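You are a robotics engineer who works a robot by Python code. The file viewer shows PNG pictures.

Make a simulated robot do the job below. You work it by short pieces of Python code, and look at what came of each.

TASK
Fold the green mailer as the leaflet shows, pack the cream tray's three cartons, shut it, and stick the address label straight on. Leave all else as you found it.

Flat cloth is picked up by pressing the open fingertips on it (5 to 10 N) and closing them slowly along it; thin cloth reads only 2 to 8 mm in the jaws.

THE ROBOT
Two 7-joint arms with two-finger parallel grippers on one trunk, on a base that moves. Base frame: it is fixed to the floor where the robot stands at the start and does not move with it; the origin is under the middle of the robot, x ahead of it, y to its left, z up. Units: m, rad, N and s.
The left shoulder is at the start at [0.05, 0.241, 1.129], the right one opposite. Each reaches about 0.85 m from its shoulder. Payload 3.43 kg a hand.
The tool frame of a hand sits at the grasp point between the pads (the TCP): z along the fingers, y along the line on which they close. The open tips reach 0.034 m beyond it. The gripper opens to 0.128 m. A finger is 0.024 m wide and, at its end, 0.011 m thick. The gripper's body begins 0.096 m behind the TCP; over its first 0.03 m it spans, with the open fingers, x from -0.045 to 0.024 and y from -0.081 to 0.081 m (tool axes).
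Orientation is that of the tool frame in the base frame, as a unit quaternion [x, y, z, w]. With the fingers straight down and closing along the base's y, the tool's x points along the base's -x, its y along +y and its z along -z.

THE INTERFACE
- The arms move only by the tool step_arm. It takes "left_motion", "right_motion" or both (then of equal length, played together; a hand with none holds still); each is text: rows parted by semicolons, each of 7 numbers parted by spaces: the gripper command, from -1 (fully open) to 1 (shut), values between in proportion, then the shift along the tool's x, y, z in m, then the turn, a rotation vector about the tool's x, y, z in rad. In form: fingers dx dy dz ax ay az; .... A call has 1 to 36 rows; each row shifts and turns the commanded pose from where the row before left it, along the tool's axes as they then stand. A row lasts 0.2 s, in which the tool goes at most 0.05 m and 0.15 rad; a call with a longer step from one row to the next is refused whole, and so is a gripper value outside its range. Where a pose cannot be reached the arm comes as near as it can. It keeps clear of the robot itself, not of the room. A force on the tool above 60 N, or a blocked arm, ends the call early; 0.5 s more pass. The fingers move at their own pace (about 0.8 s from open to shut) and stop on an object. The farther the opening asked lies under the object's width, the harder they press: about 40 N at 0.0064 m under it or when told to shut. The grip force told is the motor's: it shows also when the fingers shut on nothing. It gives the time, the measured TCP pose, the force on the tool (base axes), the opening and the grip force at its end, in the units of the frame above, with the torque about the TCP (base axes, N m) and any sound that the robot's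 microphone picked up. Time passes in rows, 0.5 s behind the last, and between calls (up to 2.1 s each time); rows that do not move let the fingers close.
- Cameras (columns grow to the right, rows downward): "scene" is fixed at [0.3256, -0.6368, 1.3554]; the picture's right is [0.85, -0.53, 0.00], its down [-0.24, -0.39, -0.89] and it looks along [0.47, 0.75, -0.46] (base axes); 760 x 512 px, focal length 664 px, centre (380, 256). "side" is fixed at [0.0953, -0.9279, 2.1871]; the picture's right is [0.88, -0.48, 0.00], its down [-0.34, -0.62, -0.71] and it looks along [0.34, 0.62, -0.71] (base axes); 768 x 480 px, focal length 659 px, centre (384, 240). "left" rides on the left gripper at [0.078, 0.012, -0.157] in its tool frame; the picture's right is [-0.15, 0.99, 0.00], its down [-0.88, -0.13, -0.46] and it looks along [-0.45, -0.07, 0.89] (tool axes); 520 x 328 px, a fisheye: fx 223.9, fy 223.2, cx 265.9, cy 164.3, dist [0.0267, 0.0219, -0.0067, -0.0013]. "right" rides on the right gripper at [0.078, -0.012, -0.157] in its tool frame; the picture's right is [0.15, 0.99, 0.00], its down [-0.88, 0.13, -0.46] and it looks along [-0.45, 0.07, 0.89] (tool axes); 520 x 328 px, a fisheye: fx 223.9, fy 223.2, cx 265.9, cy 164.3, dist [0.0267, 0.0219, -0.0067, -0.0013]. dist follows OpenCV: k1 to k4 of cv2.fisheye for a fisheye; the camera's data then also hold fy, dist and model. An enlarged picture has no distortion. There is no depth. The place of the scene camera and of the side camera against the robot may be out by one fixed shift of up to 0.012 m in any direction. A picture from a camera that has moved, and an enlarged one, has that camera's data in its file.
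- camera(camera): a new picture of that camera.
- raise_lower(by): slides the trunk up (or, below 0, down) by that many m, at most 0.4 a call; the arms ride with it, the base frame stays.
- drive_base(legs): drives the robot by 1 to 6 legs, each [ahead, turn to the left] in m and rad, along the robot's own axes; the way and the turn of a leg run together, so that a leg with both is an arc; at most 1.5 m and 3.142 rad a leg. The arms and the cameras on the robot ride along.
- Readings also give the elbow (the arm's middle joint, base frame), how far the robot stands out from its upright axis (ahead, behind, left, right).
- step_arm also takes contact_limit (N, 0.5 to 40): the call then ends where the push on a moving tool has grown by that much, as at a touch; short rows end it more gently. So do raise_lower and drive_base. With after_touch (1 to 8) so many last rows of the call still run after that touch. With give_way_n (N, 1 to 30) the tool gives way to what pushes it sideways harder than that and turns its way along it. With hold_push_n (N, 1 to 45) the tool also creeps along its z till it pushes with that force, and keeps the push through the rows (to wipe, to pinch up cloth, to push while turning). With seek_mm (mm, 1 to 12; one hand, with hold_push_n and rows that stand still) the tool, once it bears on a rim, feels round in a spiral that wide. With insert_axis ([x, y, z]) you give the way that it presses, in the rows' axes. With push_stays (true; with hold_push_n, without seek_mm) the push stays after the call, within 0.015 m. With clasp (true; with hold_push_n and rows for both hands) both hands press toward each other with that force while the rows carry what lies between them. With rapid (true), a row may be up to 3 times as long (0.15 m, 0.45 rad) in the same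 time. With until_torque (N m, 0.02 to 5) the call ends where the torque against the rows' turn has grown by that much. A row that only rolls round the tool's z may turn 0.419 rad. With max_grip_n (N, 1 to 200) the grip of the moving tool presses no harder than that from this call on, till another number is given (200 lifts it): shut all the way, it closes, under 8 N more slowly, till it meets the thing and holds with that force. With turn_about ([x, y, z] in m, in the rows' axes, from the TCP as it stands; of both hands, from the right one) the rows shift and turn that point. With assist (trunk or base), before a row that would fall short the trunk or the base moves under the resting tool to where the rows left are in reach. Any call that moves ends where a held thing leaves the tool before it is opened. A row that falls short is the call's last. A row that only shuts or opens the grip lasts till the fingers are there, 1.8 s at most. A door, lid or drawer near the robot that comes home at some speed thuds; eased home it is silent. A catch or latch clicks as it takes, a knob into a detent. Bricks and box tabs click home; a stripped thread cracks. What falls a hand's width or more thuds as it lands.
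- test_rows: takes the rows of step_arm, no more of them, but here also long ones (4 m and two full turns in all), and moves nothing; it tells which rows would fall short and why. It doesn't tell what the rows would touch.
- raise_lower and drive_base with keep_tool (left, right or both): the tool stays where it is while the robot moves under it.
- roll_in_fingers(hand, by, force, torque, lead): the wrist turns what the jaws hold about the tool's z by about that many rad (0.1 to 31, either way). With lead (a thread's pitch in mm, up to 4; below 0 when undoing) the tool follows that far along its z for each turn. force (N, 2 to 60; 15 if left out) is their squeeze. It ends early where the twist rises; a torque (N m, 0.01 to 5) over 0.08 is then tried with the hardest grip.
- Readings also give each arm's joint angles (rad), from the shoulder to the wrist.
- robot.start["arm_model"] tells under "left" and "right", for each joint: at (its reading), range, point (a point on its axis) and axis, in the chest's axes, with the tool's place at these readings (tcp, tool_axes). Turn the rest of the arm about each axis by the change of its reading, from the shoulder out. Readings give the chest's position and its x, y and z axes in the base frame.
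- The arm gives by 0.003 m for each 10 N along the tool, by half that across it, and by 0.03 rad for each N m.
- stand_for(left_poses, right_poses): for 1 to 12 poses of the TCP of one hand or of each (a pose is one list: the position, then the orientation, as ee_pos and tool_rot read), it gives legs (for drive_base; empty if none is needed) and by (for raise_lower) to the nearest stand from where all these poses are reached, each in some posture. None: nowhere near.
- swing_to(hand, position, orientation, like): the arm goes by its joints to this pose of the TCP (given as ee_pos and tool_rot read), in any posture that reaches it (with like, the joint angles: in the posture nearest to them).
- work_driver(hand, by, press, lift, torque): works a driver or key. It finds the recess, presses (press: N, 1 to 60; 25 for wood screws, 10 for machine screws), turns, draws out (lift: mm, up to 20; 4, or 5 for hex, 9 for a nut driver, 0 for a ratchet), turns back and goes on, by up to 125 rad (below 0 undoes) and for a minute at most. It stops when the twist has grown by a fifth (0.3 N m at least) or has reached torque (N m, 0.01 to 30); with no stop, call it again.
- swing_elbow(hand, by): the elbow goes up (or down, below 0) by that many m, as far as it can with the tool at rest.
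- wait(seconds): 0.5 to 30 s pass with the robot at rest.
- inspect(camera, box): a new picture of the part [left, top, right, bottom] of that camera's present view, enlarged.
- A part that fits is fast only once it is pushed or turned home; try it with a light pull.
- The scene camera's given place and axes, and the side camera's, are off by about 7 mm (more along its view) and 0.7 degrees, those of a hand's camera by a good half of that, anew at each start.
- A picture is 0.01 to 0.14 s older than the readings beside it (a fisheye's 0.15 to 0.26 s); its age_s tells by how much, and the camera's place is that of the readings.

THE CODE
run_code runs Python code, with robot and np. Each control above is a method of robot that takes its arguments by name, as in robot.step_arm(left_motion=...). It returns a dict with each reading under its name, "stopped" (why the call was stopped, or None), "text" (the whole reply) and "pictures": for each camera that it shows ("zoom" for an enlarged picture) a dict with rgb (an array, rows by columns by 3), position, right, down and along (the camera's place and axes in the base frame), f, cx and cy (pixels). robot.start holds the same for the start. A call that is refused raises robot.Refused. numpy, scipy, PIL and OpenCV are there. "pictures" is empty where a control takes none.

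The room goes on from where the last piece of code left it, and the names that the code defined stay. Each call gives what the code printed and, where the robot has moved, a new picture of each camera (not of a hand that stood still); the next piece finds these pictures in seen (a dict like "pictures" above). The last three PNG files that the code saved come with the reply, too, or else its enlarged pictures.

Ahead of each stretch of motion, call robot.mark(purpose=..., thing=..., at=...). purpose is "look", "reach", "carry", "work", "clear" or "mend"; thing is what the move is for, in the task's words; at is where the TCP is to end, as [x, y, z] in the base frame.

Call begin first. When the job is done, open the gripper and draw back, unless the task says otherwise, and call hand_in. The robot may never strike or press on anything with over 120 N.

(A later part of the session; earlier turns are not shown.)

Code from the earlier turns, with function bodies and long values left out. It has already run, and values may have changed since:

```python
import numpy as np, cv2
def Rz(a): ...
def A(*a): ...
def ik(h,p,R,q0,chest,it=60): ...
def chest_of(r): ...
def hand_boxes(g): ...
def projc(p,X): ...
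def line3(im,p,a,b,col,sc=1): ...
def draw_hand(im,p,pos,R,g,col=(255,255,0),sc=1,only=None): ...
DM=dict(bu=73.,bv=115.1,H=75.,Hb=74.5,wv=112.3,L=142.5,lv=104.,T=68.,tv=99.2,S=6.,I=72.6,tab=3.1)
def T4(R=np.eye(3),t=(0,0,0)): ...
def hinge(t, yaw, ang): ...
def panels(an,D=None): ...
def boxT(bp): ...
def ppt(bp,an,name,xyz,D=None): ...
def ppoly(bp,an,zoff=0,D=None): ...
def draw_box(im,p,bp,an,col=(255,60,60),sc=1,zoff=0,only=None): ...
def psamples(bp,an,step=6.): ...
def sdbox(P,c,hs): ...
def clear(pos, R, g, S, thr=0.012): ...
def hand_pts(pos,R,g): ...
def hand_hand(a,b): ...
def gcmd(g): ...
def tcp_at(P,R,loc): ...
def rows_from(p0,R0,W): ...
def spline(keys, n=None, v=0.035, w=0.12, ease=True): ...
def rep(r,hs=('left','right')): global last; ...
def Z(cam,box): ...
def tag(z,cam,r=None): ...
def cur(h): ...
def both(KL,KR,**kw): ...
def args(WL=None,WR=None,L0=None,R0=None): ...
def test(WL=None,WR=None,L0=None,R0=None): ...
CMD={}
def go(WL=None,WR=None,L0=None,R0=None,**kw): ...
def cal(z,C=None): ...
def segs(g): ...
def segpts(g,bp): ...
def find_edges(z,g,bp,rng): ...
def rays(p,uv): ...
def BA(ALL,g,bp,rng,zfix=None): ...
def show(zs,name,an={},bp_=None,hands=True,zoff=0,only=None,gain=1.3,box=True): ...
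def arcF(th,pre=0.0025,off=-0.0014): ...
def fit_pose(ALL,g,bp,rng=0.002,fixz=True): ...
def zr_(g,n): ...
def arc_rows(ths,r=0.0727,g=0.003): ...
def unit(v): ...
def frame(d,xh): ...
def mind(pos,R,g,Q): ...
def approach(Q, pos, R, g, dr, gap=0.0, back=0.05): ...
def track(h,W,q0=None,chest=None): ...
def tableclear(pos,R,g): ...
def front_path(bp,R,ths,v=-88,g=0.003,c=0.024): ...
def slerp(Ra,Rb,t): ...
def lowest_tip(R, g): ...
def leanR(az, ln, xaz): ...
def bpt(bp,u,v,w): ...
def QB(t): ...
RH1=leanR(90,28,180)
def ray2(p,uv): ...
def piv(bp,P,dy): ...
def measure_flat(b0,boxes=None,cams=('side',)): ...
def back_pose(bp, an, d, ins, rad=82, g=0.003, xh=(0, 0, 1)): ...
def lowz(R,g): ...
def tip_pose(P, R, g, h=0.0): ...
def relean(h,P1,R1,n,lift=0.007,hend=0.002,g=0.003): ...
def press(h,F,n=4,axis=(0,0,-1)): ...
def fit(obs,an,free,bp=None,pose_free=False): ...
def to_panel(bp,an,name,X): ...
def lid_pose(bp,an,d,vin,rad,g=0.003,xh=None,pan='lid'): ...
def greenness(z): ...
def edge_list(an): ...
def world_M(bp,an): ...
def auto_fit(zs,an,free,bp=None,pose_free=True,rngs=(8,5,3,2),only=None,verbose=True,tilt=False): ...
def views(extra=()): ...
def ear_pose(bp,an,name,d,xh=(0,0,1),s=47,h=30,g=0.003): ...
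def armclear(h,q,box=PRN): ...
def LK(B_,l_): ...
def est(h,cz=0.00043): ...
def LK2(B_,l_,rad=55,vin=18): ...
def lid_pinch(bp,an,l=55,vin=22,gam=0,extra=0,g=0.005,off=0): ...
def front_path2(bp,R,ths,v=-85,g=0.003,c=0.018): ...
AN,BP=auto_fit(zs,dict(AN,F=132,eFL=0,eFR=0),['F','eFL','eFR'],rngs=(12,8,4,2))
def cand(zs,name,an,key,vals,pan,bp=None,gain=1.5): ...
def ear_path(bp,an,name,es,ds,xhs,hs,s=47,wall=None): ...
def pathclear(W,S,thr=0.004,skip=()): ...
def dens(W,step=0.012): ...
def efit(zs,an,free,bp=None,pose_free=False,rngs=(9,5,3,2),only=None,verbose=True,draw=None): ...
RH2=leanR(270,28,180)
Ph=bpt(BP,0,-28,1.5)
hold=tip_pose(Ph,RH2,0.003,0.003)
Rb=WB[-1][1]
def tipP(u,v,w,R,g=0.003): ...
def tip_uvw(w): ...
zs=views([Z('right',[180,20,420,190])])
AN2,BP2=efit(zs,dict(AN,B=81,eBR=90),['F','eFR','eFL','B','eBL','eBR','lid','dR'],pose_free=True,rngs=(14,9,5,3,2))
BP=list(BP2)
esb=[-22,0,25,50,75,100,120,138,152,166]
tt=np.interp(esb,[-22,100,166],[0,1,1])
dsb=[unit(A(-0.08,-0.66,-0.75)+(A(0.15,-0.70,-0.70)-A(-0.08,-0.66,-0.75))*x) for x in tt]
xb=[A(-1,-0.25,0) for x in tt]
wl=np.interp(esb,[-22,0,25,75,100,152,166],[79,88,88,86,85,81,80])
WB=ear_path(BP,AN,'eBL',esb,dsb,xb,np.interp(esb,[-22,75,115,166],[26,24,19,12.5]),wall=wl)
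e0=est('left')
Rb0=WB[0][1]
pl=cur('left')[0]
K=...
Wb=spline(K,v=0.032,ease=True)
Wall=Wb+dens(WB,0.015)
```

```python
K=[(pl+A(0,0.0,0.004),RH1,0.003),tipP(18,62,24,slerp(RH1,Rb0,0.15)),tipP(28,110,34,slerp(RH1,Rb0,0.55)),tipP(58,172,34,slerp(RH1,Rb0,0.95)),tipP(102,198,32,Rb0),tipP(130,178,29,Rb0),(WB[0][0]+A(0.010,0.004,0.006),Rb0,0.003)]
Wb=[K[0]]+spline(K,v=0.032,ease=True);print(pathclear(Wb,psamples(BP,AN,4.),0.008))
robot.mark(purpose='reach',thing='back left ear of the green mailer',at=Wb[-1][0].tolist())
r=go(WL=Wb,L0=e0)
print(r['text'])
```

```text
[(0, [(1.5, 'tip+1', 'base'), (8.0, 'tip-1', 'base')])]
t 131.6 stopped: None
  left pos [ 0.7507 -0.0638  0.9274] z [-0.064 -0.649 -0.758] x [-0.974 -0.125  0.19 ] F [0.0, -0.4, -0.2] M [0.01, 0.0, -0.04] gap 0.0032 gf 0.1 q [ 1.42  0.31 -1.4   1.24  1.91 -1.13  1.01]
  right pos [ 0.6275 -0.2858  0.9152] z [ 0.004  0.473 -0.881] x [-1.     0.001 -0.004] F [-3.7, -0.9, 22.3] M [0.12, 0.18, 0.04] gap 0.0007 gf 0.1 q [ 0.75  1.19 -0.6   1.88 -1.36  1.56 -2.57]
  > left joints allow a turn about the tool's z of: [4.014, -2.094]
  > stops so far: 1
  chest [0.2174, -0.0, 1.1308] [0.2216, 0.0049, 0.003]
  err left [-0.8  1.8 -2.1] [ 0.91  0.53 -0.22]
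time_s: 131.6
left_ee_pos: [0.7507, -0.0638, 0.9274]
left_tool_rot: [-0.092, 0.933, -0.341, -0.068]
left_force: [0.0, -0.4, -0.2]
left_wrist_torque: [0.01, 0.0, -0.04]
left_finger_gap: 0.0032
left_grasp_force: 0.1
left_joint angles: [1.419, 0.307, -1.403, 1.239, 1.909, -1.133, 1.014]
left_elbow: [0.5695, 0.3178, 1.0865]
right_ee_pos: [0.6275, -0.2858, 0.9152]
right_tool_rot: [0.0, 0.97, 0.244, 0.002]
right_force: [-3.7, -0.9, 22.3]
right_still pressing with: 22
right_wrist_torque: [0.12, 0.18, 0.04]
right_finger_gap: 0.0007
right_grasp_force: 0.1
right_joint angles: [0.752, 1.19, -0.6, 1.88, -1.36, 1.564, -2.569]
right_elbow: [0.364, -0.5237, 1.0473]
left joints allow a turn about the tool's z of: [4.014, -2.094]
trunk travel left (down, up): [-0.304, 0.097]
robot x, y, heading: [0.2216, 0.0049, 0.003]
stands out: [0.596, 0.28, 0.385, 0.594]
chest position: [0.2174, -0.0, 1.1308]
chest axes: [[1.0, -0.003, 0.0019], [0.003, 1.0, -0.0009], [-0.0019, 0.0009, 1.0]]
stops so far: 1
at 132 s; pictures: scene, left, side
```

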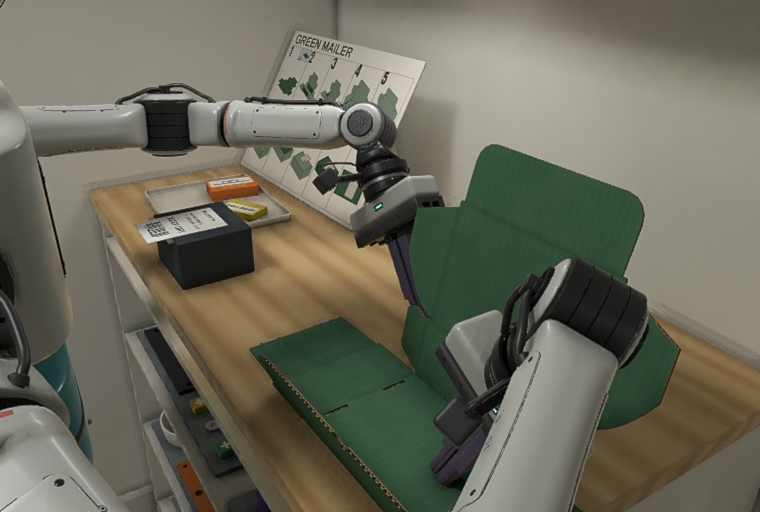

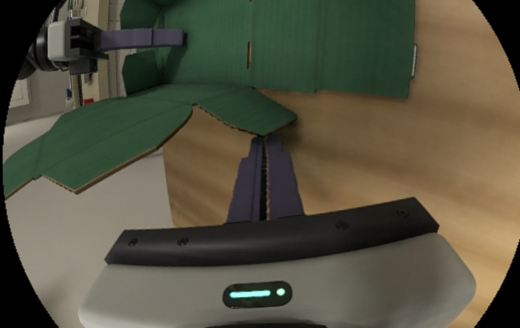

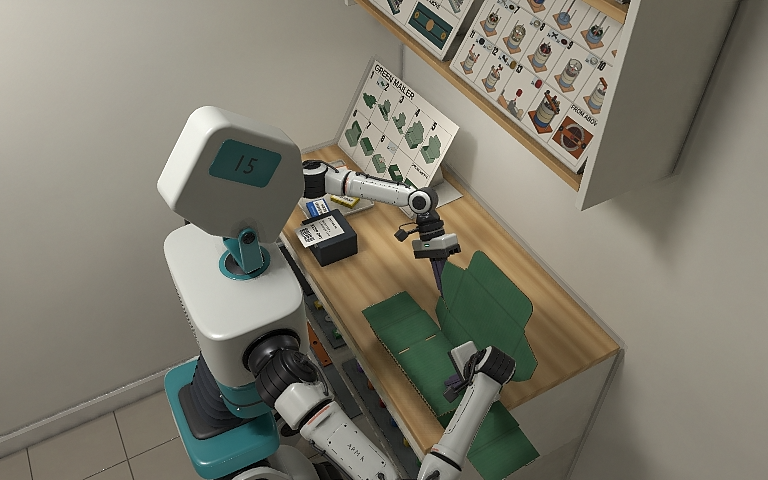

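```python
Wall=dens([(WB[0][0]+A(0,0,0.002),WB[0][1],0.003)]+WB[1:],0.014)
robot.mark(purpose='work',thing='back left ear of the green mailer',at=Wall[-1][0].tolist())
r=go(WL=Wall+[Wall[-1]]*3)
zs=views([Z('left',[120,20,400,190])])
AN2,BP2=efit(zs,dict(AN,B=79,eBL=165),['F','eFR','eFL','B','eBL','lid','dR'],pose_free=True,rngs=(14,9,5,3,2))
show([zs[0],zs[-1]],'a.png',an=AN2,bp_=BP2)
```

```text
t 135.7 stopped: None
  left pos [ 0.6676 -0.1488  0.9185] z [ 0.182 -0.693 -0.698] x [-0.964 -0.264  0.011] F [0.0, 0.3, 1.4] M [-0.02, -0.02, -0.01] gap 0.0032 gf 0.9 q [ 1.43  0.29 -1.56  1.74  1.3  -0.77  1.78]
  right pos [ 0.6276 -0.2858  0.9152] z [ 0.009  0.475 -0.88 ] x [-1.     0.001 -0.01 ] F [-3.8, -0.3, 22.3] M [0.09, 0.15, 0.04] gap 0.0007 gf 0.0 q [ 0.75  1.19 -0.6   1.88 -1.36  1.56 -2.57]
  > left joints allow a turn about the tool's z of: [4.887, -1.92]
  > stops so far: 1
  chest [0.2167, 0.0002, 1.1321] [0.2216, 0.0049, 0.003]
  err left [-0.3 -1.7 -2.5] [-0.02 -0.38  0.11]
{'F': 71.0, 'eFR': 79.4, 'eFL': 1.0, 'B': 81.4, 'eBL': 168.5, 'lid': -0.7, 'dR': 7.3} [ 0.6278 -0.2406  0.8805  2.1826] {'eBL': (34, 0.2), 'tuck': (70, 0.4), 'dL': (41, 0.6), 'dR': (35, 0.1), 'iL': (68, 0.3), 'eFR': (12, 0.2), 'oR': (8, 0.2), 'iR': (21, 0.2), 'F': (38, 0.4), 'eFL': (17, 0.2), 'oL': (8, 0.4), 'eBR': (5, 0.9)}
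at 136 s; pictures: scene, left, side, a.png
```

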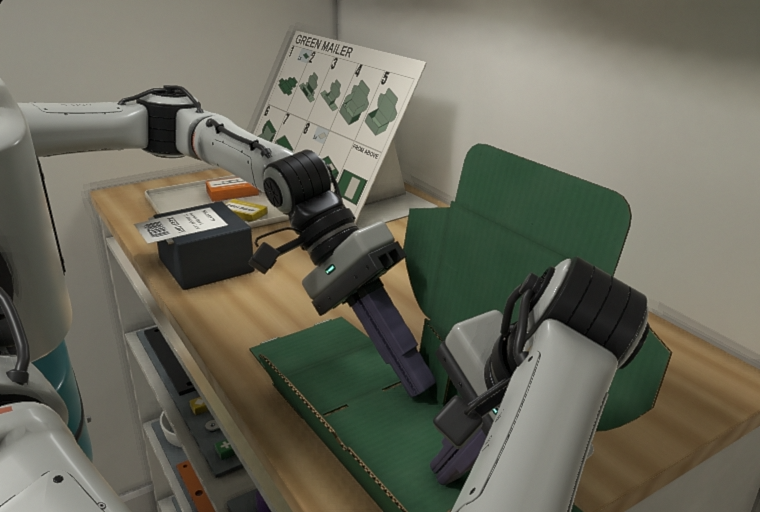

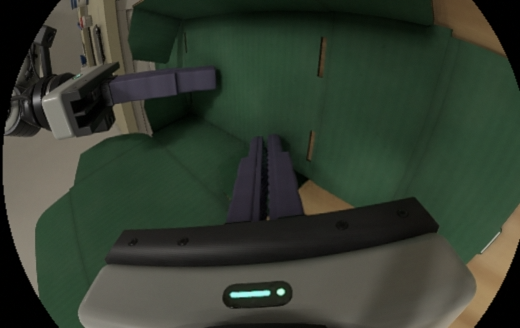

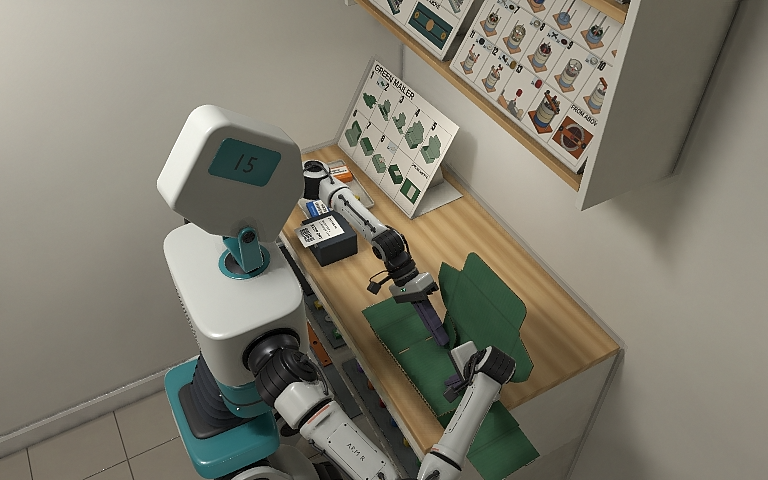

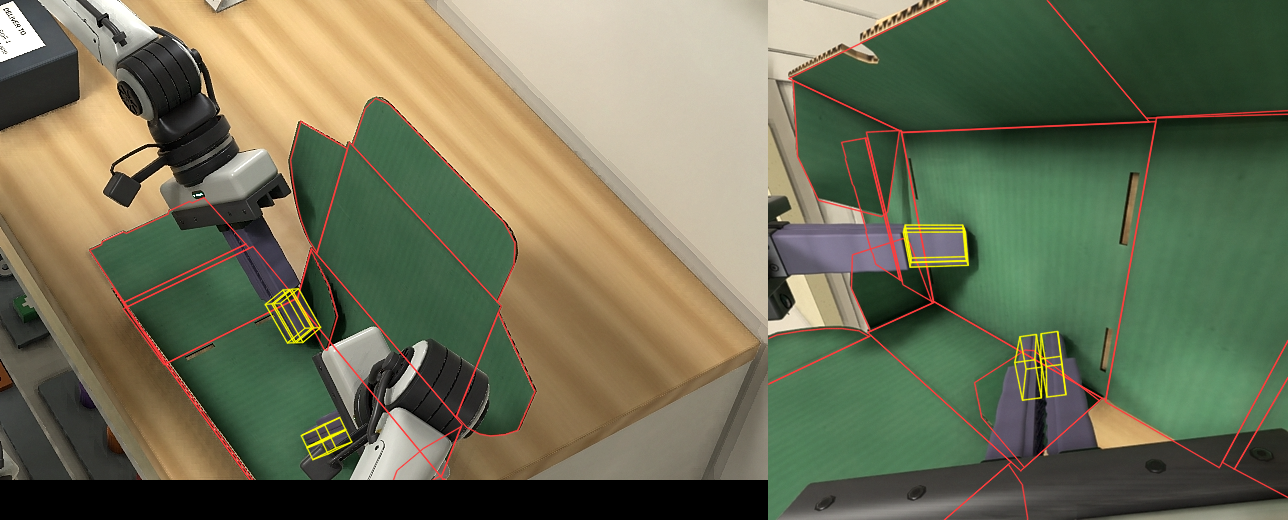

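```python
AN.update(F=71,B=80,lid=-0.7,eBL=88)
es=[0,15,35,55,75,95,115,132,148,164]
tt=np.interp(es,[0,115,164],[0,1,1])
ds=[unit(A(0.08,-0.50,-0.86)+(A(-0.16,-0.64,-0.75)-A(0.08,-0.50,-0.86))*x) for x in tt];xhs=[A(-1,-0.55+0.2*x,0) for x in tt]
wl=np.interp(es,[0,15,55,90,164],[72,85,83,79,73])
WE=ear_path(BP,AN,'eFL',es,ds,xhs,np.interp(es,[0,75,115,164],[26,23,16,12.5]),wall=wl)
for (q,e,el),w in zip(track('left',WE),WE): print('   ',q.round(2),np.round(e,4),round((w[0][2]+lowz(w[1],w[2])-0.882)*1000,1),hand_hand(w,cur('right')),round(armclear('left',q),3),tip_uvw(w))
c0=cur('left');Rb=c0[1];Re=WE[0][1];lo=A(0,0,-0.003)
K=[c0,(WB[8][0]+lo,Rb,0.003),(WB[7][0]+lo*1.6,Rb,0.003),(WB[6][0]+lo*2,Rb,0.003),(WB[5][0]+lo*2,Rb,0.003),tipP(12,145,22,slerp(Rb,Re,0.3)),tipP(-30,188,26,slerp(Rb,Re,0.7)),tipP(-80,203,27,Re),tipP(-116,186,27,Re),(WE[0][0]+A(-0.008,0.003,0.001),Re,0.003)]
Wb=spline(K,v=0.028,ease=True);print(len(Wb),pathclear(Wb,psamples(BP,AN,4.),0.007))
t_=test(WL=Wb);t_=test(WL=(Wb+WE)[:36])
```

```text
0 [ 0.5146 -0.0705  0.9267] contact s,h [61. 57.] []
15 [ 0.5397 -0.0657  0.9343] contact s,h [46. 28.] []
35 [ 0.559  -0.0656  0.9347] contact s,h [52. 28.] []
55 [ 0.5772 -0.0728  0.9355] contact s,h [56. 25.] []
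75 [ 0.5908 -0.0873  0.9371] contact s,h [58. 25.] []
95 [ 0.598  -0.1013  0.9355] contact s,h [43. 32.] []
115 [ 0.6003 -0.1172  0.9325] contact s,h [46. 28.] []
132 [ 0.5954 -0.1322  0.9311] contact s,h [49. 28.] []
148 [ 0.5873 -0.144   0.9285] contact s,h [53. 25.] [(10.1, 'tip+1', 'base')]
164 [ 0.5796 -0.1517  0.9257] contact s,h [34. 13.] [(7.3, 'tip+1', 'base'), (9.6, 'tip+1', 'F')]
    [ 1.53  0.39 -1.55  2.26  1.28 -1.14  2.43] 0.0 7.5 (186, 'body') 0.096 [-103.9  157.3   16.9]
    [ 1.53  0.44 -1.53  2.19  1.38 -1.09  2.25] 0.0 15.0 (181, 'tip+1') 0.097 [-79.7 160.5  24.8]
    [ 1.51  0.47 -1.51  2.11  1.47 -1.05  2.08] 0.0 15.5 (174, 'tip+1') 0.092 [-61.8 158.9  25.8]
    [ 1.48  0.47 -1.49  2.01  1.55 -1.03  1.92] 0.0 16.4 (162, 'tip+1') 0.085 [-45.3 150.1  27.2]
    [ 1.46  0.43 -1.48  1.91  1.62 -1.02  1.79] 0.0 18.1 (145, 'tip+1') 0.078 [-33.8 134.4  29.5]
    [ 1.43  0.39 -1.46  1.83  1.68 -1.01  1.68] 0.0 16.7 (130, 'tip+1') 0.068 [-28.5 119.3  28.6]
    [ 1.4   0.35 -1.45  1.76  1.72 -1.    1.58] 0.0 14.1 (114, 'tip+1') 0.058 [-28.2 102.7  26.5]
    [ 1.4   0.3  -1.46  1.74  1.7  -0.99  1.61] 0.0 12.6 (99, 'tip+1') 0.058 [-33.7  87.9  25. ]
    [ 1.4   0.27 -1.47  1.75  1.67 -0.97  1.65] 0.0 10.0 (88, 'tip+1') 0.058 [-42.2  76.4  22.5]
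    [ 1.4   0.25 -1.48  1.75  1.65 -0.96  1.68] 0.0 7.2 (82, 'tip+1') 0.057 [-50.2  68.9  19.6]
12 [(0, [(-10.0, 'fin-1', 'eBL'), (-8.7, 'fin+1', 'eBL')]), (1, [(-6.7, 'tip+1', 'eBL'), (-6.1, 'fin-1', 'eBL')]), (2, [(-5.9, 'tip-1', 'eBL'), (-0.5, 'tip+1', 'eBL')])]
TEST: every row is in reach
TEST: every row is in reach
at 136 s; pictures: scene, side
```

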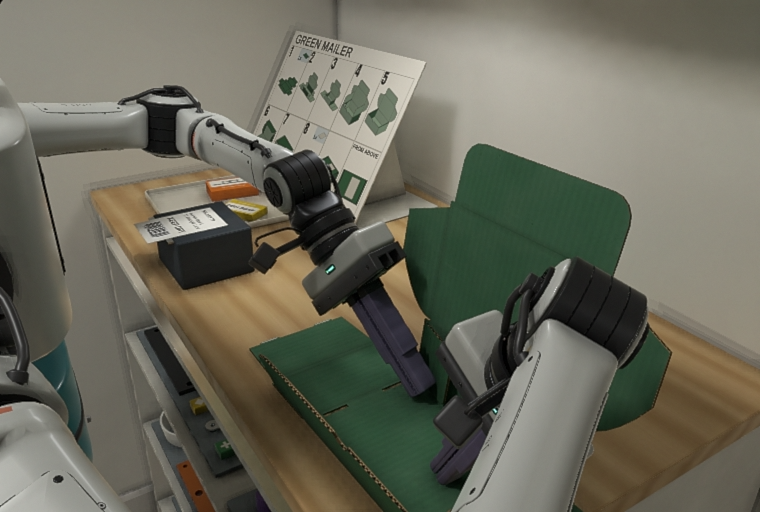

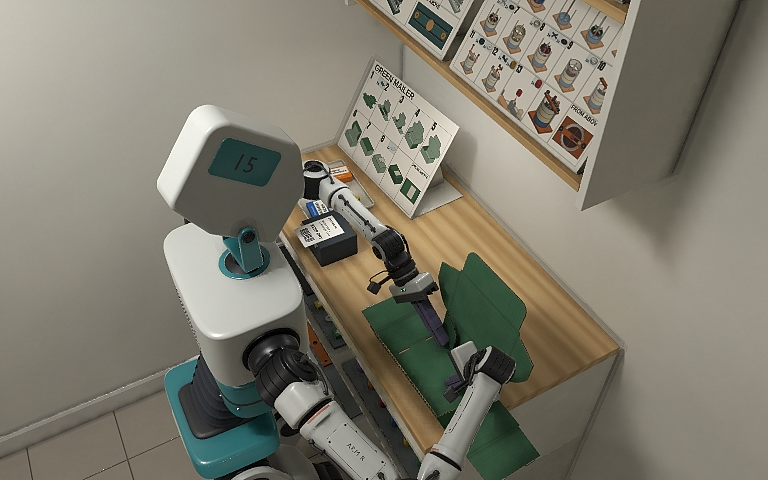

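```python
Wall=Wb+dens(WE,0.015);print(len(Wall))
robot.mark(purpose='work',thing='front left ear of the green mailer',at=Wall[-1][0].tolist())
r=go(WL=Wall+[Wall[-1]]*3)
zs=views([Z('left',[120,20,400,190])])
AN2,BP2=efit(zs,dict(AN,F=72,eFL=164),['F','eFR','eFL','B','eBL','lid','dR'],pose_free=True,rngs=(14,9,5,3,2))
show([zs[0],zs[-1]],'a.png',an=AN2,bp_=BP2)
```

```text
29
t 142.2 stopped: None
  left pos [ 0.5808 -0.1519  0.9285] z [-0.137 -0.642 -0.754] x [-0.945 -0.144  0.294] F [0.2, 0.9, 0.4] M [0.03, -0.03, -0.02] gap 0.0032 gf 0.0 q [ 1.42  0.25 -1.5   1.76  1.67 -0.95  1.68]
  right pos [ 0.6278 -0.2857  0.9153] z [ 0.003  0.473 -0.881] x [-1.    -0.001 -0.004] F [-4.4, -0.2, 20.4] M [0.09, 0.2, 0.06] gap 0.0008 gf 0.1 q [ 0.75  1.19 -0.6   1.88 -1.36  1.56 -2.57]
  > left joints allow a turn about the tool's z of: [4.538, -1.92]
  > stops so far: 1
  chest [0.2176, 0.0021, 1.1332] [0.2216, 0.0049, 0.003]
  err left [ 1.2 -0.2  2.8] [0.31 0.16 0.1 ]
{'F': 71.5, 'eFR': 79.8, 'eFL': 158.2, 'B': 79.5, 'eBL': 86.7, 'lid': -0.8, 'dR': 7.3} [ 0.6279 -0.2405  0.8805  2.2175] {'eFL': (38, 0.3), 'eBL': (37, 0.1), 'tuck': (69, 0.3), 'dL': (41, 0.6), 'dR': (37, 0.1), 'oL': (33, 0.4), 'iL': (53, 0.2), 'eFR': (14, 0.3), 'oR': (8, 0.2), 'iR': (21, 0.3), 'F': (41, 0.5), 'eBR': (5, 0.7)}
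at 142 s; pictures: scene, left, side, a.png
```

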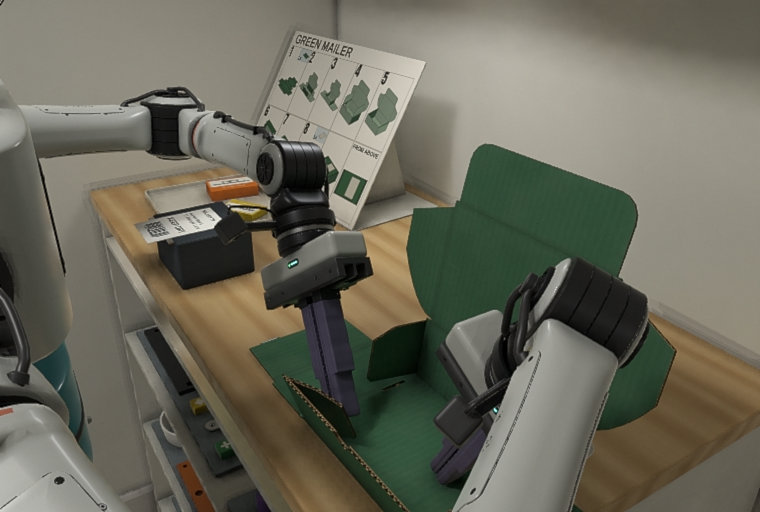

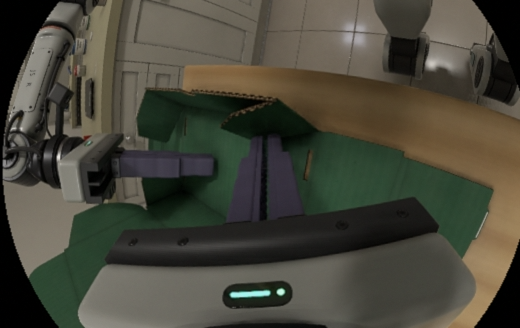

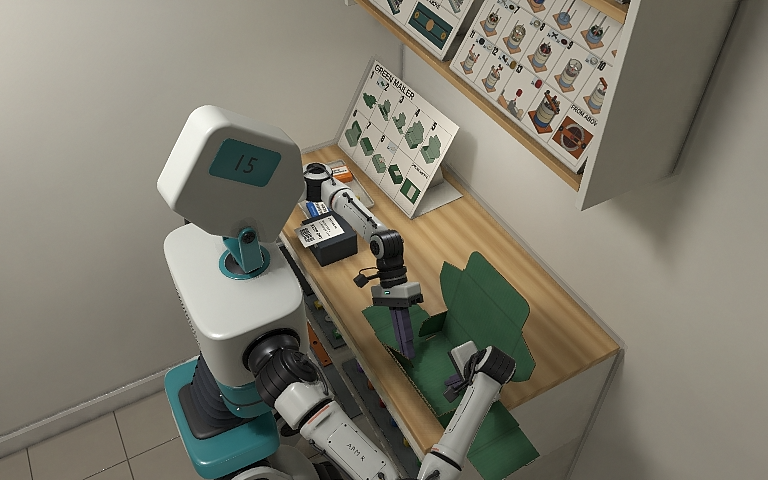

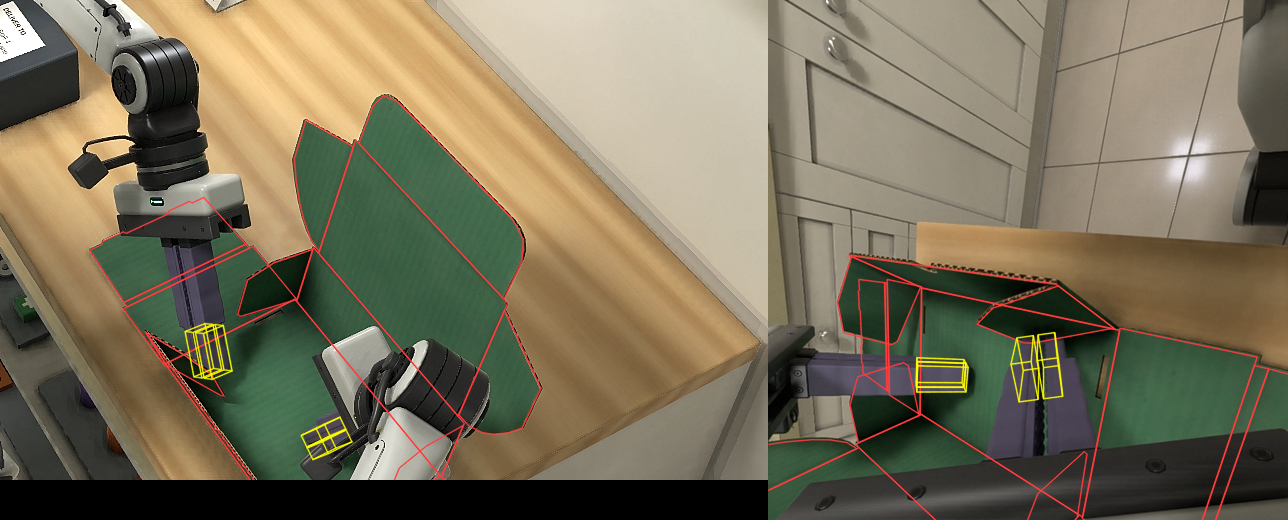

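```python
AN.update(F=71.5,eFL=85,B=79.5,eBL=86.7,eFR=79.6,lid=-0.8);BP=list(BP2)
def fpinch(bp,F,v,h,lean,g,side=1):
    # pinch of the front wall from above; hand leans toward side*v, camera on that side
    Rb=Rz(bp[3]);t=np.radians(F);up=Rb@A(-np.cos(t),0,np.sin(t));vv=Rb@A(0,side,0);l=np.radians(lean)
    R=frame(-(up*np.cos(l)+vv*np.sin(l)),vv)
    tip=bpt(bp,-DM['bu'],v,0)+up*h/1000
    return (tcp_at(tip,R,(0,0,0.034)),R,g)
c0=cur('left');Re=c0[1]
pex=(c0[0]+A(-0.0065,-0.0015,-0.003),Re,0.003)
G=0.04
pre=fpinch(BP,76,66,92,20,G);mid=fpinch(BP,77,56,55,20,G);pin=fpinch(BP,79,45,24,20,G)
Rp=pre[1]
K=[pex,(WE[8][0],Re,0.003),(WE[7][0]+A(0,0,-0.002),Re,0.003),(WE[6][0]+A(0,0,-0.003),Re,0.003),(WE[5][0]+A(0,0,-0.004),slerp(Re,Rp,0.04),0.003),tipP(-30,140,40,slerp(Re,Rp,0.15)),tipP(-36,143,85,slerp(Re,Rp,0.4)),tipP(-58,112,112,slerp(Re,Rp,0.7),0.003),(pre[0]+A(0,0,0.006),slerp(Re,Rp,0.97),G),mid,pin]
Wb=spline(K,v=0.028,w=0.135,ease=True);print(len(Wb))
Wb=[(p,R,0.003 if i<len(Wb)-10 else G) for i,(p,R,g_) in enumerate(Wb)]
print(pathclear(Wb,psamples(BP,AN,4.),0.007))
for (q,e,el),w in list(zip(track('left',Wb),Wb))[::2]: print('   ',q.round(2),np.round(e,4),hand_hand(w,cur('right')),round(armclear('left',q),3),tip_uvw(w),w[2])
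t_=test(WL=[pex]*3+Wb)
```

```text
23
[(0, [(-9.8, 'fin+1', 'eFL'), (-1.8, 'fin-1', 'eFL')]), (1, [(-7.6, 'fin+1', 'eFL'), (-4.3, 'fin-1', 'eFL')]), (2, [(-7.9, 'fin-1', 'eFL'), (-6.9, 'tip+1', 'eFL')]), (3, [(-4.4, 'tip-1', 'eFL'), (5.2, 'tip+1', 'eFL')])]
    [ 1.42  0.25 -1.5   1.75  1.66 -0.95  1.69] 0.0 (84, 'tip+1') 0.064 [-50.3  70.2  20.8] 0.003
    [ 1.42  0.32 -1.48  1.74  1.72 -0.98  1.6 ] 0.0 (105, 'tip+1') 0.063 [-30.4  94.7  23.1] 0.003
    [ 1.45  0.4  -1.45  1.81  1.76 -1.07  1.39] 0.0 (145, 'tip+1') 0.076 [-29.9 135.5  33. ] 0.003
    [ 1.53  0.37 -1.43  1.8   1.77 -1.17  1.21] 0.0 (155, 'tip+1') 0.097 [-31.3 141.3  55.4] 0.003
    [ 1.6   0.32 -1.4   1.8   1.78 -1.25  1.05] 0.0 (161, 'body') 0.117 [-34.8 142.7  79.8] 0.003
    [ 1.67  0.27 -1.39  1.8   1.76 -1.32  0.89] 0.0 (152, 'body') 0.13 [-40.4 139.1  96.1] 0.003
    [ 1.73  0.18 -1.39  1.8   1.72 -1.35  0.76] 0.0 (136, 'body') 0.143 [-50.4 123.5 109. ] 0.003
    [ 1.78  0.09 -1.4   1.81  1.66 -1.37  0.64] 0.0 (125, 'body') 0.151 [-63.8 105.2 111.4] 0.04
    [ 1.82 -0.02 -1.43  1.84  1.58 -1.36  0.56] 0.0 (109, 'body') 0.158 [-86.5  81.3 104.8] 0.04
    [ 1.83 -0.09 -1.49  1.85  1.49 -1.33  0.46] 0.0 (97, 'body') 0.159 [-93.2  63.   87.3] 0.04
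    [ 1.75 -0.11 -1.59  1.8   1.41 -1.25  0.4 ] 0.0 (80, 'body') 0.144 [-80.8  51.7  40.5] 0.04
    [ 1.71 -0.13 -1.61  1.76  1.39 -1.23  0.38] 0.0001 (66, 'tip+1') 0.137 [-76.3  45.   23.6] 0.04
TEST: every row is in reach
at 142 s; pictures: scene, side
```

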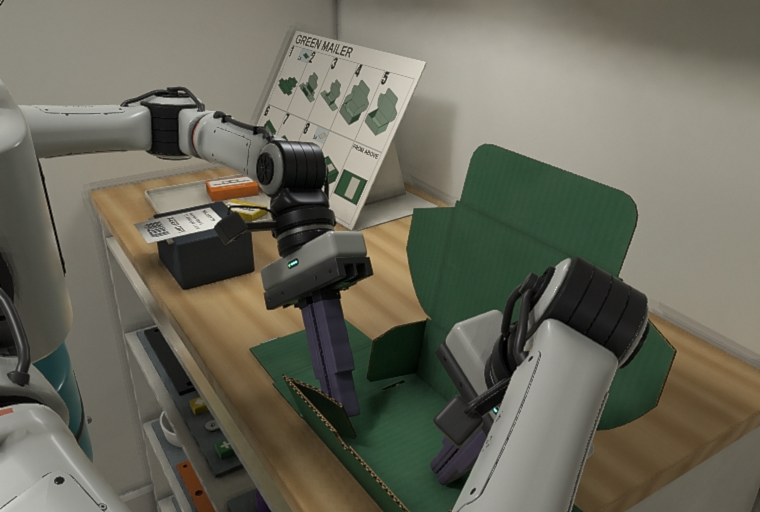

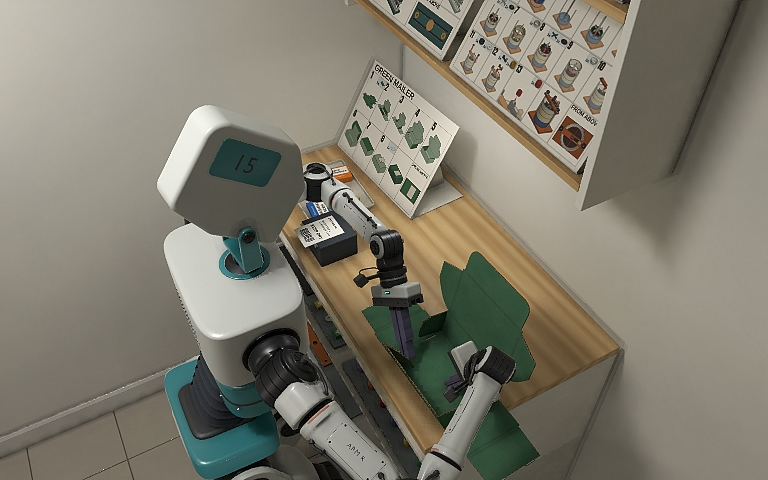

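```python
robot.mark(purpose='work',thing='front left ear of the green mailer',at=Wb[5][0].tolist())
r=go(WL=[pex]*3+Wb[:5])
robot.mark(purpose='reach',thing='front wall of the green mailer (hold it)',at=Wb[-1][0].tolist())
r=go(WL=Wb[5:],L0=CMD['left'])
zs=views([Z('left',[120,20,400,190])])
AN2,BP2=efit(zs,AN,['F','eFR','eFL','B','eBL','eBR','lid','dR'],pose_free=True,rngs=(14,9,5,3,2))
show([zs[0],zs[-1]],'a.png',an=AN2,bp_=BP2)
```

```text
t 144.4 stopped: None
  left pos [ 0.597  -0.0843  0.9385] z [-0.143 -0.595 -0.791] x [-0.986  0.013  0.168] F [-0.1, -0.7, 0.1] M [-0.03, 0.03, 0.03] gap 0.0034 gf 0.1 q [ 1.44  0.41 -1.45  1.82  1.76 -1.07  1.37]
  right pos [ 0.6295 -0.2852  0.9169] z [ 0.003  0.473 -0.881] x [-1.    -0.001 -0.004] F [-3.9, 0.1, 22.2] M [0.1, 0.15, 0.0] gap 0.0007 gf 0.0 q [ 0.75  1.19 -0.6   1.88 -1.36  1.56 -2.57]
  > left joints allow a turn about the tool's z of: [4.363, -2.269]
  > stops so far: 1
  chest [0.2176, 0.0019, 1.1336] [0.2216, 0.0049, 0.003]
  err left [-0.4  1.8 -2. ] [-0.34  0.04 -0.24]
t 148.3 stopped: None
  left pos [ 0.5445 -0.1872  0.9336] z [ 0.193 -0.336 -0.922] x [ 0.03   0.941 -0.337] F [0.6, 1.0, 0.3] M [0.0, 0.02, 0.03] gap 0.0402 gf 0.0 q [ 1.7  -0.12 -1.61  1.77  1.38 -1.23  0.38]
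  right pos [ 0.6296 -0.2852  0.9169] z [ 0.006  0.475 -0.88 ] x [-1.     0.001 -0.006] F [-4.8, -0.2, 21.6] M [0.09, 0.14, 0.01] gap 0.0007 gf 0.0 q [ 0.75  1.19 -0.6   1.88 -1.36  1.56 -2.57]
  > left joints allow a turn about the tool's z of: [3.316, -2.793]
  > stops so far: 1
  chest [0.2187, 0.0008, 1.1346] [0.2216, 0.0049, 0.003]
  err left [ 1.1 -0.1 -1.8] [-0.08 -0.06 -0.02]
{'F': 69.9, 'eFR': 79.1, 'eFL': 89.3, 'B': 79.6, 'eBL': 86.7, 'eBR': 87.0, 'lid': -0.9, 'dR': 7.2} [ 0.6278 -0.2405  0.8805  2.2263] {'eFL': (15, 0.7), 'eBL': (34, 0.1), 'tuck': (69, 0.3), 'dL': (41, 0.6), 'dR': (35, 0.1), 'oL': (13, 0.2), 'iL': (40, 0.1), 'eFR': (5, 0.3), 'oR': (8, 0.2), 'iR': (21, 0.3), 'F': (28, 0.2)}
at 148 s; pictures: scene, left, side, a.png
```

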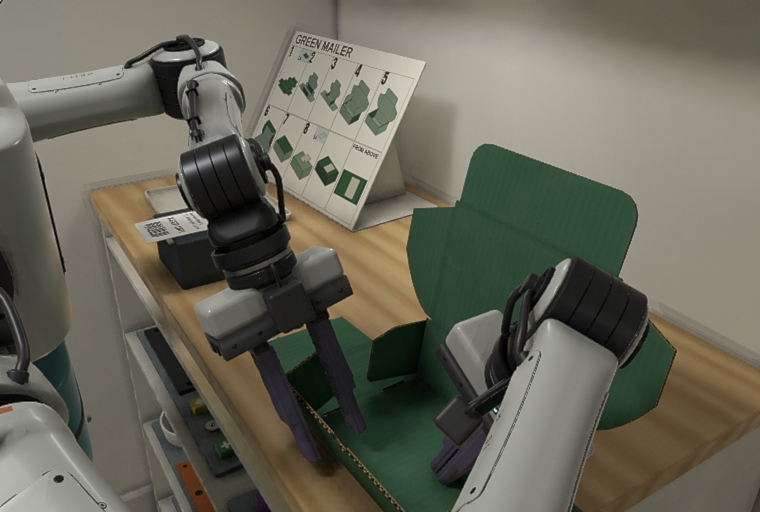

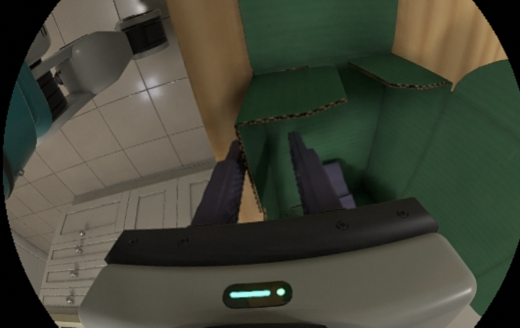

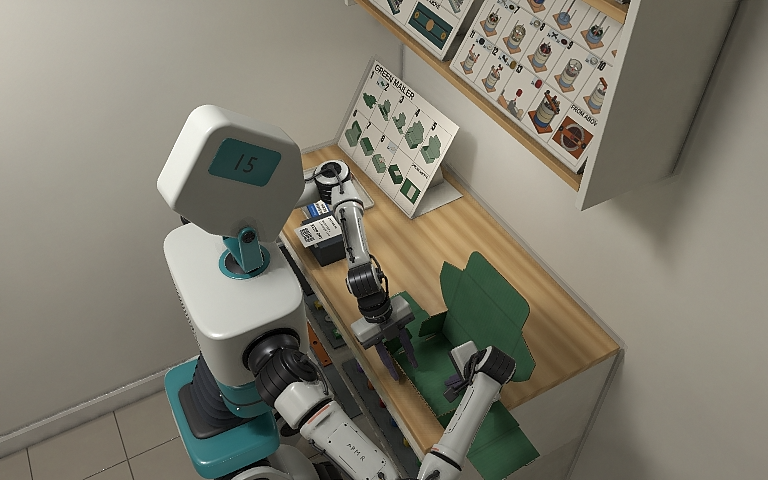

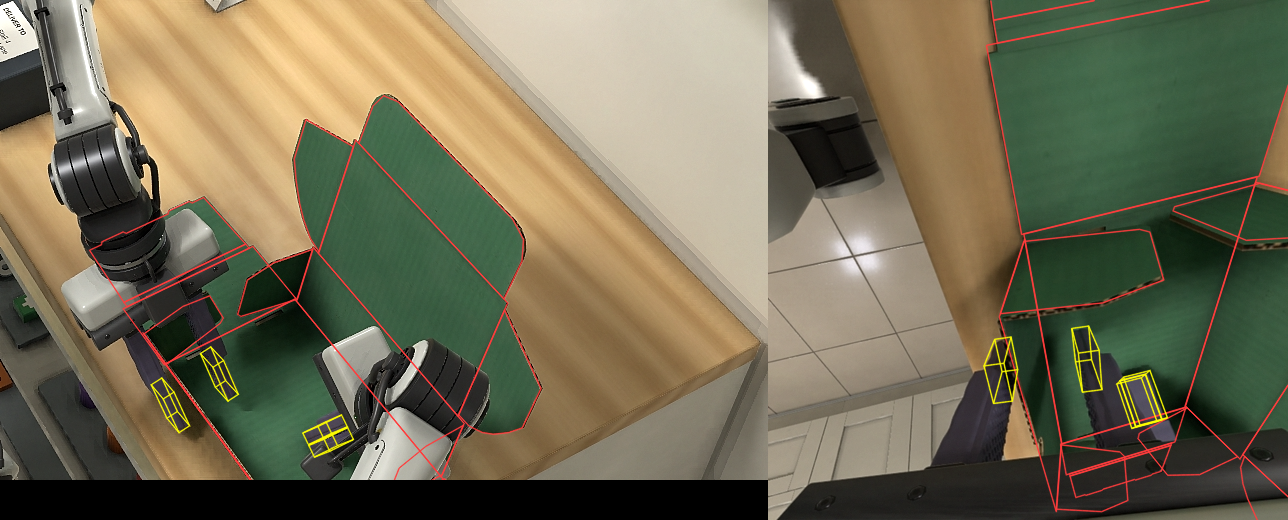

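```python
AN.update(F=79,eFL=89.3,eBR=87,eFR=79.3)
def side_an(an,S_,o,top):
    s=top/2 if top<=16 else min(90,top-8);a=dict(an);a.update({'o'+S_:o,'s'+S_:s,'i'+S_:top-s});return a
def side_R(bp,S_,lam,kap):
    sg=1 if S_=='L' else -1;l=np.radians(lam);k=np.radians(kap)
    d0=A(0,-sg*np.sin(l),-np.cos(l));d=d0*np.cos(k)+A(1,0,0)*np.sin(k)
    return Rz(bp[3])@frame(d,A(-1,0,0)*np.cos(k)+d0*np.sin(k))
def side_pose(bp,an,S_,o,top,lam,kap,g,u=-22,ell=50,c=None):
    a=side_an(an,S_,o,top);sg=1 if S_=='L' else -1;nm='i'+S_
    R=side_R(bp,S_,lam,kap);S=psamples(bp,a,2.);M=panels(a)[nm][0];n=Rz(bp[3])@M[:3,2]
    ya=np.sign(R[:,1]@(Rz(bp[3])@A(0,-sg*np.cos(np.radians(lam)),np.sin(np.radians(lam)))))  # finger A side
    yy=-sg*u
    if c is not None:
        E=ppt(bp,a,nm,(73,yy,0));p=E-R@A(0,ya*(g/2+0.011),0.034-c/1000);p=approach(S[nm],p,R,g,R[:,1]*ya,back=0.02)
    else:
        E=ppt(bp,a,nm,(ell,yy,0));Ct=np.array([[0,ya*(g/2+t),0.034] for t in(0,0.011)]);hh=(Ct@R.T)@n
        wgt=np.clip(0.5+(hh[1]-hh[0])/0.004,0,1);loc=Ct[0]*(1-wgt)+Ct[1]*wgt
        p=E-R@loc
        Q=S[nm];bx=[b for b in hand_boxes(g) if b[0]=='tip%+d'%ya][0];p=p-n*0.012
        for i in range(100):
            d=sdbox((Q-p)@R,bx[1],bx[2]).min()-0.0015
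            if d<0.0001: break
            p=p+n*d
    return (p,R,g),a,S
G2=0.060
SEQ=[(0,0,40,18,dict(c=26)),(4,10,40,18,dict(c=26)),(13,14,40,17,dict(c=26)),(24,16,40,15,dict(c=26)),(35,16,39,13,dict(ell=48)),(47,16,37,11,dict(ell=48)),(59,16,35,9,dict(ell=48)),(71,16,33,7,dict(ell=48)),(82,16,31,5,dict(ell=48)),(90,20,29,3,dict(ell=48)),(90,36,27,2,dict(ell=48)),(90,54,25,0,dict(ell=49)),(90,72,23,0,dict(ell=50)),(90,90,20,0,dict(ell=49))]
WS=[]
for o,top,lam,kap,kw in SEQ:
    w,a,S=side_pose(BP,dict(AN,F=79 if o<75 else 90,eFR=79 if o<50 else 90,eBR=87 if o<75 else 90),'R',o,top,lam,kap,G2,**kw);WS.append(w)
    print(o,top,w[0].round(4),[(float(c[0]),c[1],c[2]) for c in clear(*w,S,0.012)][:4],'table',round(tableclear(*w),3))
for (q,e,el),w in zip(track('right',WS),WS): print('   ',q.round(2),np.round(e,4),hand_hand(w,cur('left')))
```

```text
0 0 [ 0.6152 -0.5455  0.8583] [(0.0, 'tip+1', 'iR'), (9.1, 'fin+1', 'iR')] table 0.115
4 10 [ 0.6151 -0.5429  0.8822] [(-0.0, 'tip+1', 'iR'), (8.9, 'fin+1', 'iR')] table 0.112
13 14 [ 0.6149 -0.5349  0.9105] [(-0.0, 'tip+1', 'iR'), (9.0, 'fin+1', 'iR')] table 0.109
24 16 [ 0.6146 -0.5206  0.9391] [(0.0, 'tip+1', 'iR'), (9.5, 'fin+1', 'iR')] table 0.108
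35 16 [ 0.6084 -0.5036  0.9632] [(0.0, 'tip+1', 'iR'), (10.3, 'fin+1', 'iR')] table 0.11
47 16 [ 0.6088 -0.4845  0.9834] [(0.0, 'tip+1', 'iR'), (11.7, 'fin+1', 'iR')] table 0.113
59 16 [ 0.6091 -0.4621  0.9991] [(0.0, 'tip+1', 'iR')] table 0.116
71 16 [ 0.6093 -0.4372  1.01  ] [(0.0, 'tip+1', 'iR')] table 0.109
82 16 [ 0.6096 -0.4128  1.0153] [(0.0, 'tip+1', 'iR')] table 0.101
90 20 [ 0.6099 -0.3909  1.0157] [(0.0, 'tip+1', 'iR')] table 0.093
90 36 [ 0.6099 -0.3768  1.0111] [(0.0, 'tip+1', 'iR')] table 0.086
90 54 [ 0.6106 -0.3629  1.002 ] [(0.0, 'tip+1', 'iR')] table 0.075
90 72 [ 0.6099 -0.3456  0.9925] [(0.0, 'tip+1', 'iR'), (4.0, 'tip-1', 'oR'), (5.4, 'tip-1', 'sR'), (6.9, 'tip-1', 'eFR')] table 0.066
90 90 [ 0.6097 -0.3394  0.9783] [(0.0, 'tip+1', 'iR'), (0.1, 'tip-1', 'oR'), (2.8, 'tip-1', 'eFR'), (6.1, 'tip-1', 'sR')] table 0.053
    [ 0.01  0.97  0.52  1.48 -1.57  1.78 -2.99] 0.0989 (289, 'tip+1')
    [ 0.02  1.    0.56  1.52 -1.56  1.83 -2.99] 0.0827 (283, 'tip+1')
    [ 0.11  0.99  0.56  1.5  -1.55  1.93 -2.99] 0.0684 (273, 'tip+1')
    [ 0.19  1.03  0.51  1.47 -1.51  1.98 -2.99] 0.0507 (260, 'tip+1')
    [ 0.21  1.09  0.46  1.48 -1.43  1.99 -2.99] 0.033 (246, 'tip+1')
    [ 0.28  1.15  0.36  1.48 -1.39  1.99 -2.99] 0.016 (233, 'tip+1')
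    [ 0.37  1.19  0.23  1.49 -1.35  1.99 -2.98] 0.0002 (216, 'tip+1')
    [ 0.46  1.2   0.14  1.57 -1.32  1.99 -2.89] 0.0001 (195, 'body')
    [ 0.55  1.2   0.03  1.64 -1.31  1.99 -2.8 ] 0.0 (171, 'body')
    [ 0.65  1.19 -0.08  1.69 -1.31  1.99 -2.72] 0.0 (151, 'body')
    [ 0.68  1.17 -0.13  1.73 -1.33  1.99 -2.68] 0.0 (140, 'body')
    [ 0.74  1.16 -0.22  1.76 -1.35  1.99 -2.64] 0.0 (124, 'fin+1')
    [ 0.74  1.13 -0.25  1.83 -1.38  1.97 -2.58] 0.0 (105, 'fin+1')
    [ 0.73  1.12 -0.28  1.87 -1.43  1.96 -2.56] 0.0 (94, 'tip+1')
at 148 s; pictures: none, as the robot has not moved
```

```python
def side_pose(bp,an,S_,o,top,lam,kap,g,u=-22,ell=50,c=None,roll=0,a=None):
    a=a or side_an(an,S_,o,top);sg=1 if S_=='L' else -1;nm='i'+S_
    R0_=side_R(bp,S_,lam,kap);S=psamples(bp,a,2.);M=panels(a)[nm][0];n=Rz(bp[3])@M[:3,2]
    ya=np.sign(R0_[:,1]@(Rz(bp[3])@A(0,-sg*np.cos(np.radians(lam)),np.sin(np.radians(lam)))))
    R=R0_@Rz(ya*roll);yy=-sg*u;bx=[b for b in hand_boxes(g) if b[0]=='tip%+d'%ya][0];Q=S[nm]
    if c is not None:
        E=ppt(bp,a,nm,(73,yy,0));p=E-R@A(0,ya*(g/2+0.0055),0.034-c/1000);dr=R0_[:,1]*ya;p=p-dr*0.03
    else:
        E=ppt(bp,a,nm,(ell,yy,0));Ct=np.array([[0,ya*(g/2+t),0.034] for t in(0,0.011)]);hh=(Ct@R.T)@n
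        wgt=np.clip(0.5+(hh[1]-hh[0])/0.004,0,1);p=E-R@(Ct[0]*(1-wgt)+Ct[1]*wgt)-n*0.02;dr=n
    for i in range(100):
        d=sdbox((Q-p)@R,bx[1],bx[2]).min()-0.0015
        if d<0.0001: break
        p=p+dr*d
    return (p,R,g),a,S
res=[]
for lam in(30,35,40):
  for kap in(15,25,35):
    for roll in(20,35,50):
        w,a,S=side_pose(BP,AN,'R',0,0,lam,kap,G2,u=-36,c=26,roll=roll)
        w0=(w[0]-w[1][:,2]*0.045,w[1],G2)
        path=spline([cur('right'),tipP(-10,-130,110,slerp(RH2,w[1],0.5)),(w0[0]+A(0,0,0.02),w[1],G2),w0,w],v=0.03)
        tr=track('right',path);print(lam,kap,roll,w[0].round(3),'x',w[1][:,0].round(2),'err',round(max(t[1] for t in tr),4),tr[-1][0].round(2))
```

```text
30 15 20 [ 0.59  -0.55   0.862] x [-0.92  0.38 -0.04] err 0.0233 [ 2.96  2.07 -2.55  1.44 -1.56  1.75 -2.99]
30 15 35 [ 0.582 -0.547  0.861] x [-0.81  0.57  0.1 ] err 0.0002 [ 1.73  1.67 -1.96  1.35 -0.94  1.31 -2.97]
30 15 50 [ 0.575 -0.542  0.862] x [-0.65  0.72  0.24] err 0.0002 [ 0.57  1.72 -0.99  1.4  -0.73  1.19 -2.81]
30 25 20 [ 0.589 -0.549  0.86 ] x [-0.87  0.46 -0.17] err 0.0228 [ 2.84  2.14 -2.43  1.52 -1.54  1.61 -2.99]
30 25 35 [ 0.582 -0.545  0.858] x [-0.77  0.64 -0.01] err 0.0002 [ 1.92  1.82 -2.11  1.48 -0.97  1.17 -2.98]
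30 25 50 [ 0.575 -0.54   0.858] x [-0.61  0.78  0.15] err 0.0001 [ 0.76  1.81 -1.29  1.52 -0.57  0.96 -2.94]
30 35 20 [ 0.589 -0.547  0.857] x [-0.79  0.54 -0.3 ] err 0.0292 [ 2.71  2.22 -2.36  1.61 -1.49  1.43 -2.99]
30 35 35 [ 0.582 -0.543  0.854] x [-0.7   0.71 -0.12] err 0.0002 [ 2.14  2.   -2.22  1.58 -1.07  1.09 -2.97]
30 35 50 [ 0.576 -0.537  0.854] x [-0.56  0.83  0.06] err 0.0002 [ 1.31  1.88 -1.78  1.61 -0.61  0.83 -2.97]
35 15 20 [ 0.59  -0.548  0.858] x [-0.92  0.38 -0.  ] err 0.0312 [ 2.96  2.07 -2.55  1.4  -1.49  1.75 -2.99]
35 15 35 [ 0.582 -0.545  0.858] x [-0.81  0.56  0.16] err 0.0015 [ 2.39  1.7  -2.55  1.27 -0.95  1.41 -2.99]
35 15 50 [ 0.575 -0.54   0.859] x [-0.65  0.7   0.3 ] err 0.0002 [ 0.52  1.68 -0.96  1.31 -0.65  1.26 -2.86]
35 25 20 [ 0.589 -0.547  0.856] x [-0.87  0.47 -0.13] err 0.0261 [ 2.95  2.2  -2.44  1.46 -1.56  1.71 -2.99]
35 25 35 [ 0.582 -0.543  0.855] x [-0.77  0.64  0.05] err 0.0002 [ 2.27  1.86 -2.36  1.4  -1.    1.29 -2.97]
35 25 50 [ 0.575 -0.538  0.855] x [-0.61  0.76  0.22] err 0.0002 [ 0.95  1.77 -1.45  1.44 -0.54  1.05 -2.95]
35 35 20 [ 0.589 -0.545  0.854] x [-0.79  0.56 -0.25] err 0.0274 [ 2.82  2.29 -2.32  1.57 -1.55  1.56 -2.99]
35 35 35 [ 0.582 -0.541  0.852] x [-0.7   0.71 -0.06] err 0.0002 [ 2.31  2.04 -2.32  1.51 -1.07  1.19 -2.97]
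35 35 50 [ 0.576 -0.535  0.851] x [-0.56  0.82  0.14] err 0.0002 [ 1.52  1.87 -1.94  1.55 -0.59  0.92 -2.96]
40 15 20 [ 0.59  -0.546  0.855] x [-0.92  0.38  0.03] err 0.039 [ 2.96  2.09 -2.56  1.36 -1.43  1.76 -2.99]
40 15 35 [ 0.582 -0.543  0.855] x [-0.81  0.54  0.21] err 0.0131 [ 2.37  1.71 -2.56  1.26 -0.87  1.42 -2.99]
40 15 50 [ 0.575 -0.538  0.857] x [-0.65  0.67  0.36] err 0.0002 [ 0.46  1.63 -0.92  1.22 -0.59  1.33 -2.9 ]
40 25 20 [ 0.589 -0.544  0.853] x [-0.87  0.48 -0.08] err 0.0301 [ 2.96  2.2  -2.45  1.4  -1.5   1.72 -2.99]
40 25 35 [ 0.582 -0.541  0.852] x [-0.77  0.63  0.1 ] err 0.0002 [ 2.55  1.93 -2.53  1.32 -1.04  1.41 -2.96]
40 25 50 [ 0.575 -0.535  0.853] x [-0.61  0.74  0.28] err 0.0001 [ 1.16  1.73 -1.65  1.36 -0.5   1.14 -2.96]
40 35 20 [ 0.589 -0.543  0.851] x [-0.79  0.58 -0.19] err 0.0284 [ 2.93  2.35 -2.31  1.51 -1.57  1.67 -2.99]
40 35 35 [ 0.582 -0.538  0.849] x [-0.7   0.71  0.01] err 0.0002 [ 2.45  2.07 -2.39  1.44 -1.07  1.28 -2.96]
40 35 50 [ 0.576 -0.532  0.849] x [-0.56  0.8   0.21] err 0.0002 [ 1.65  1.85 -2.07  1.48 -0.54  1.   -2.98]
at 148 s; pictures: none, as the robot has not moved
```

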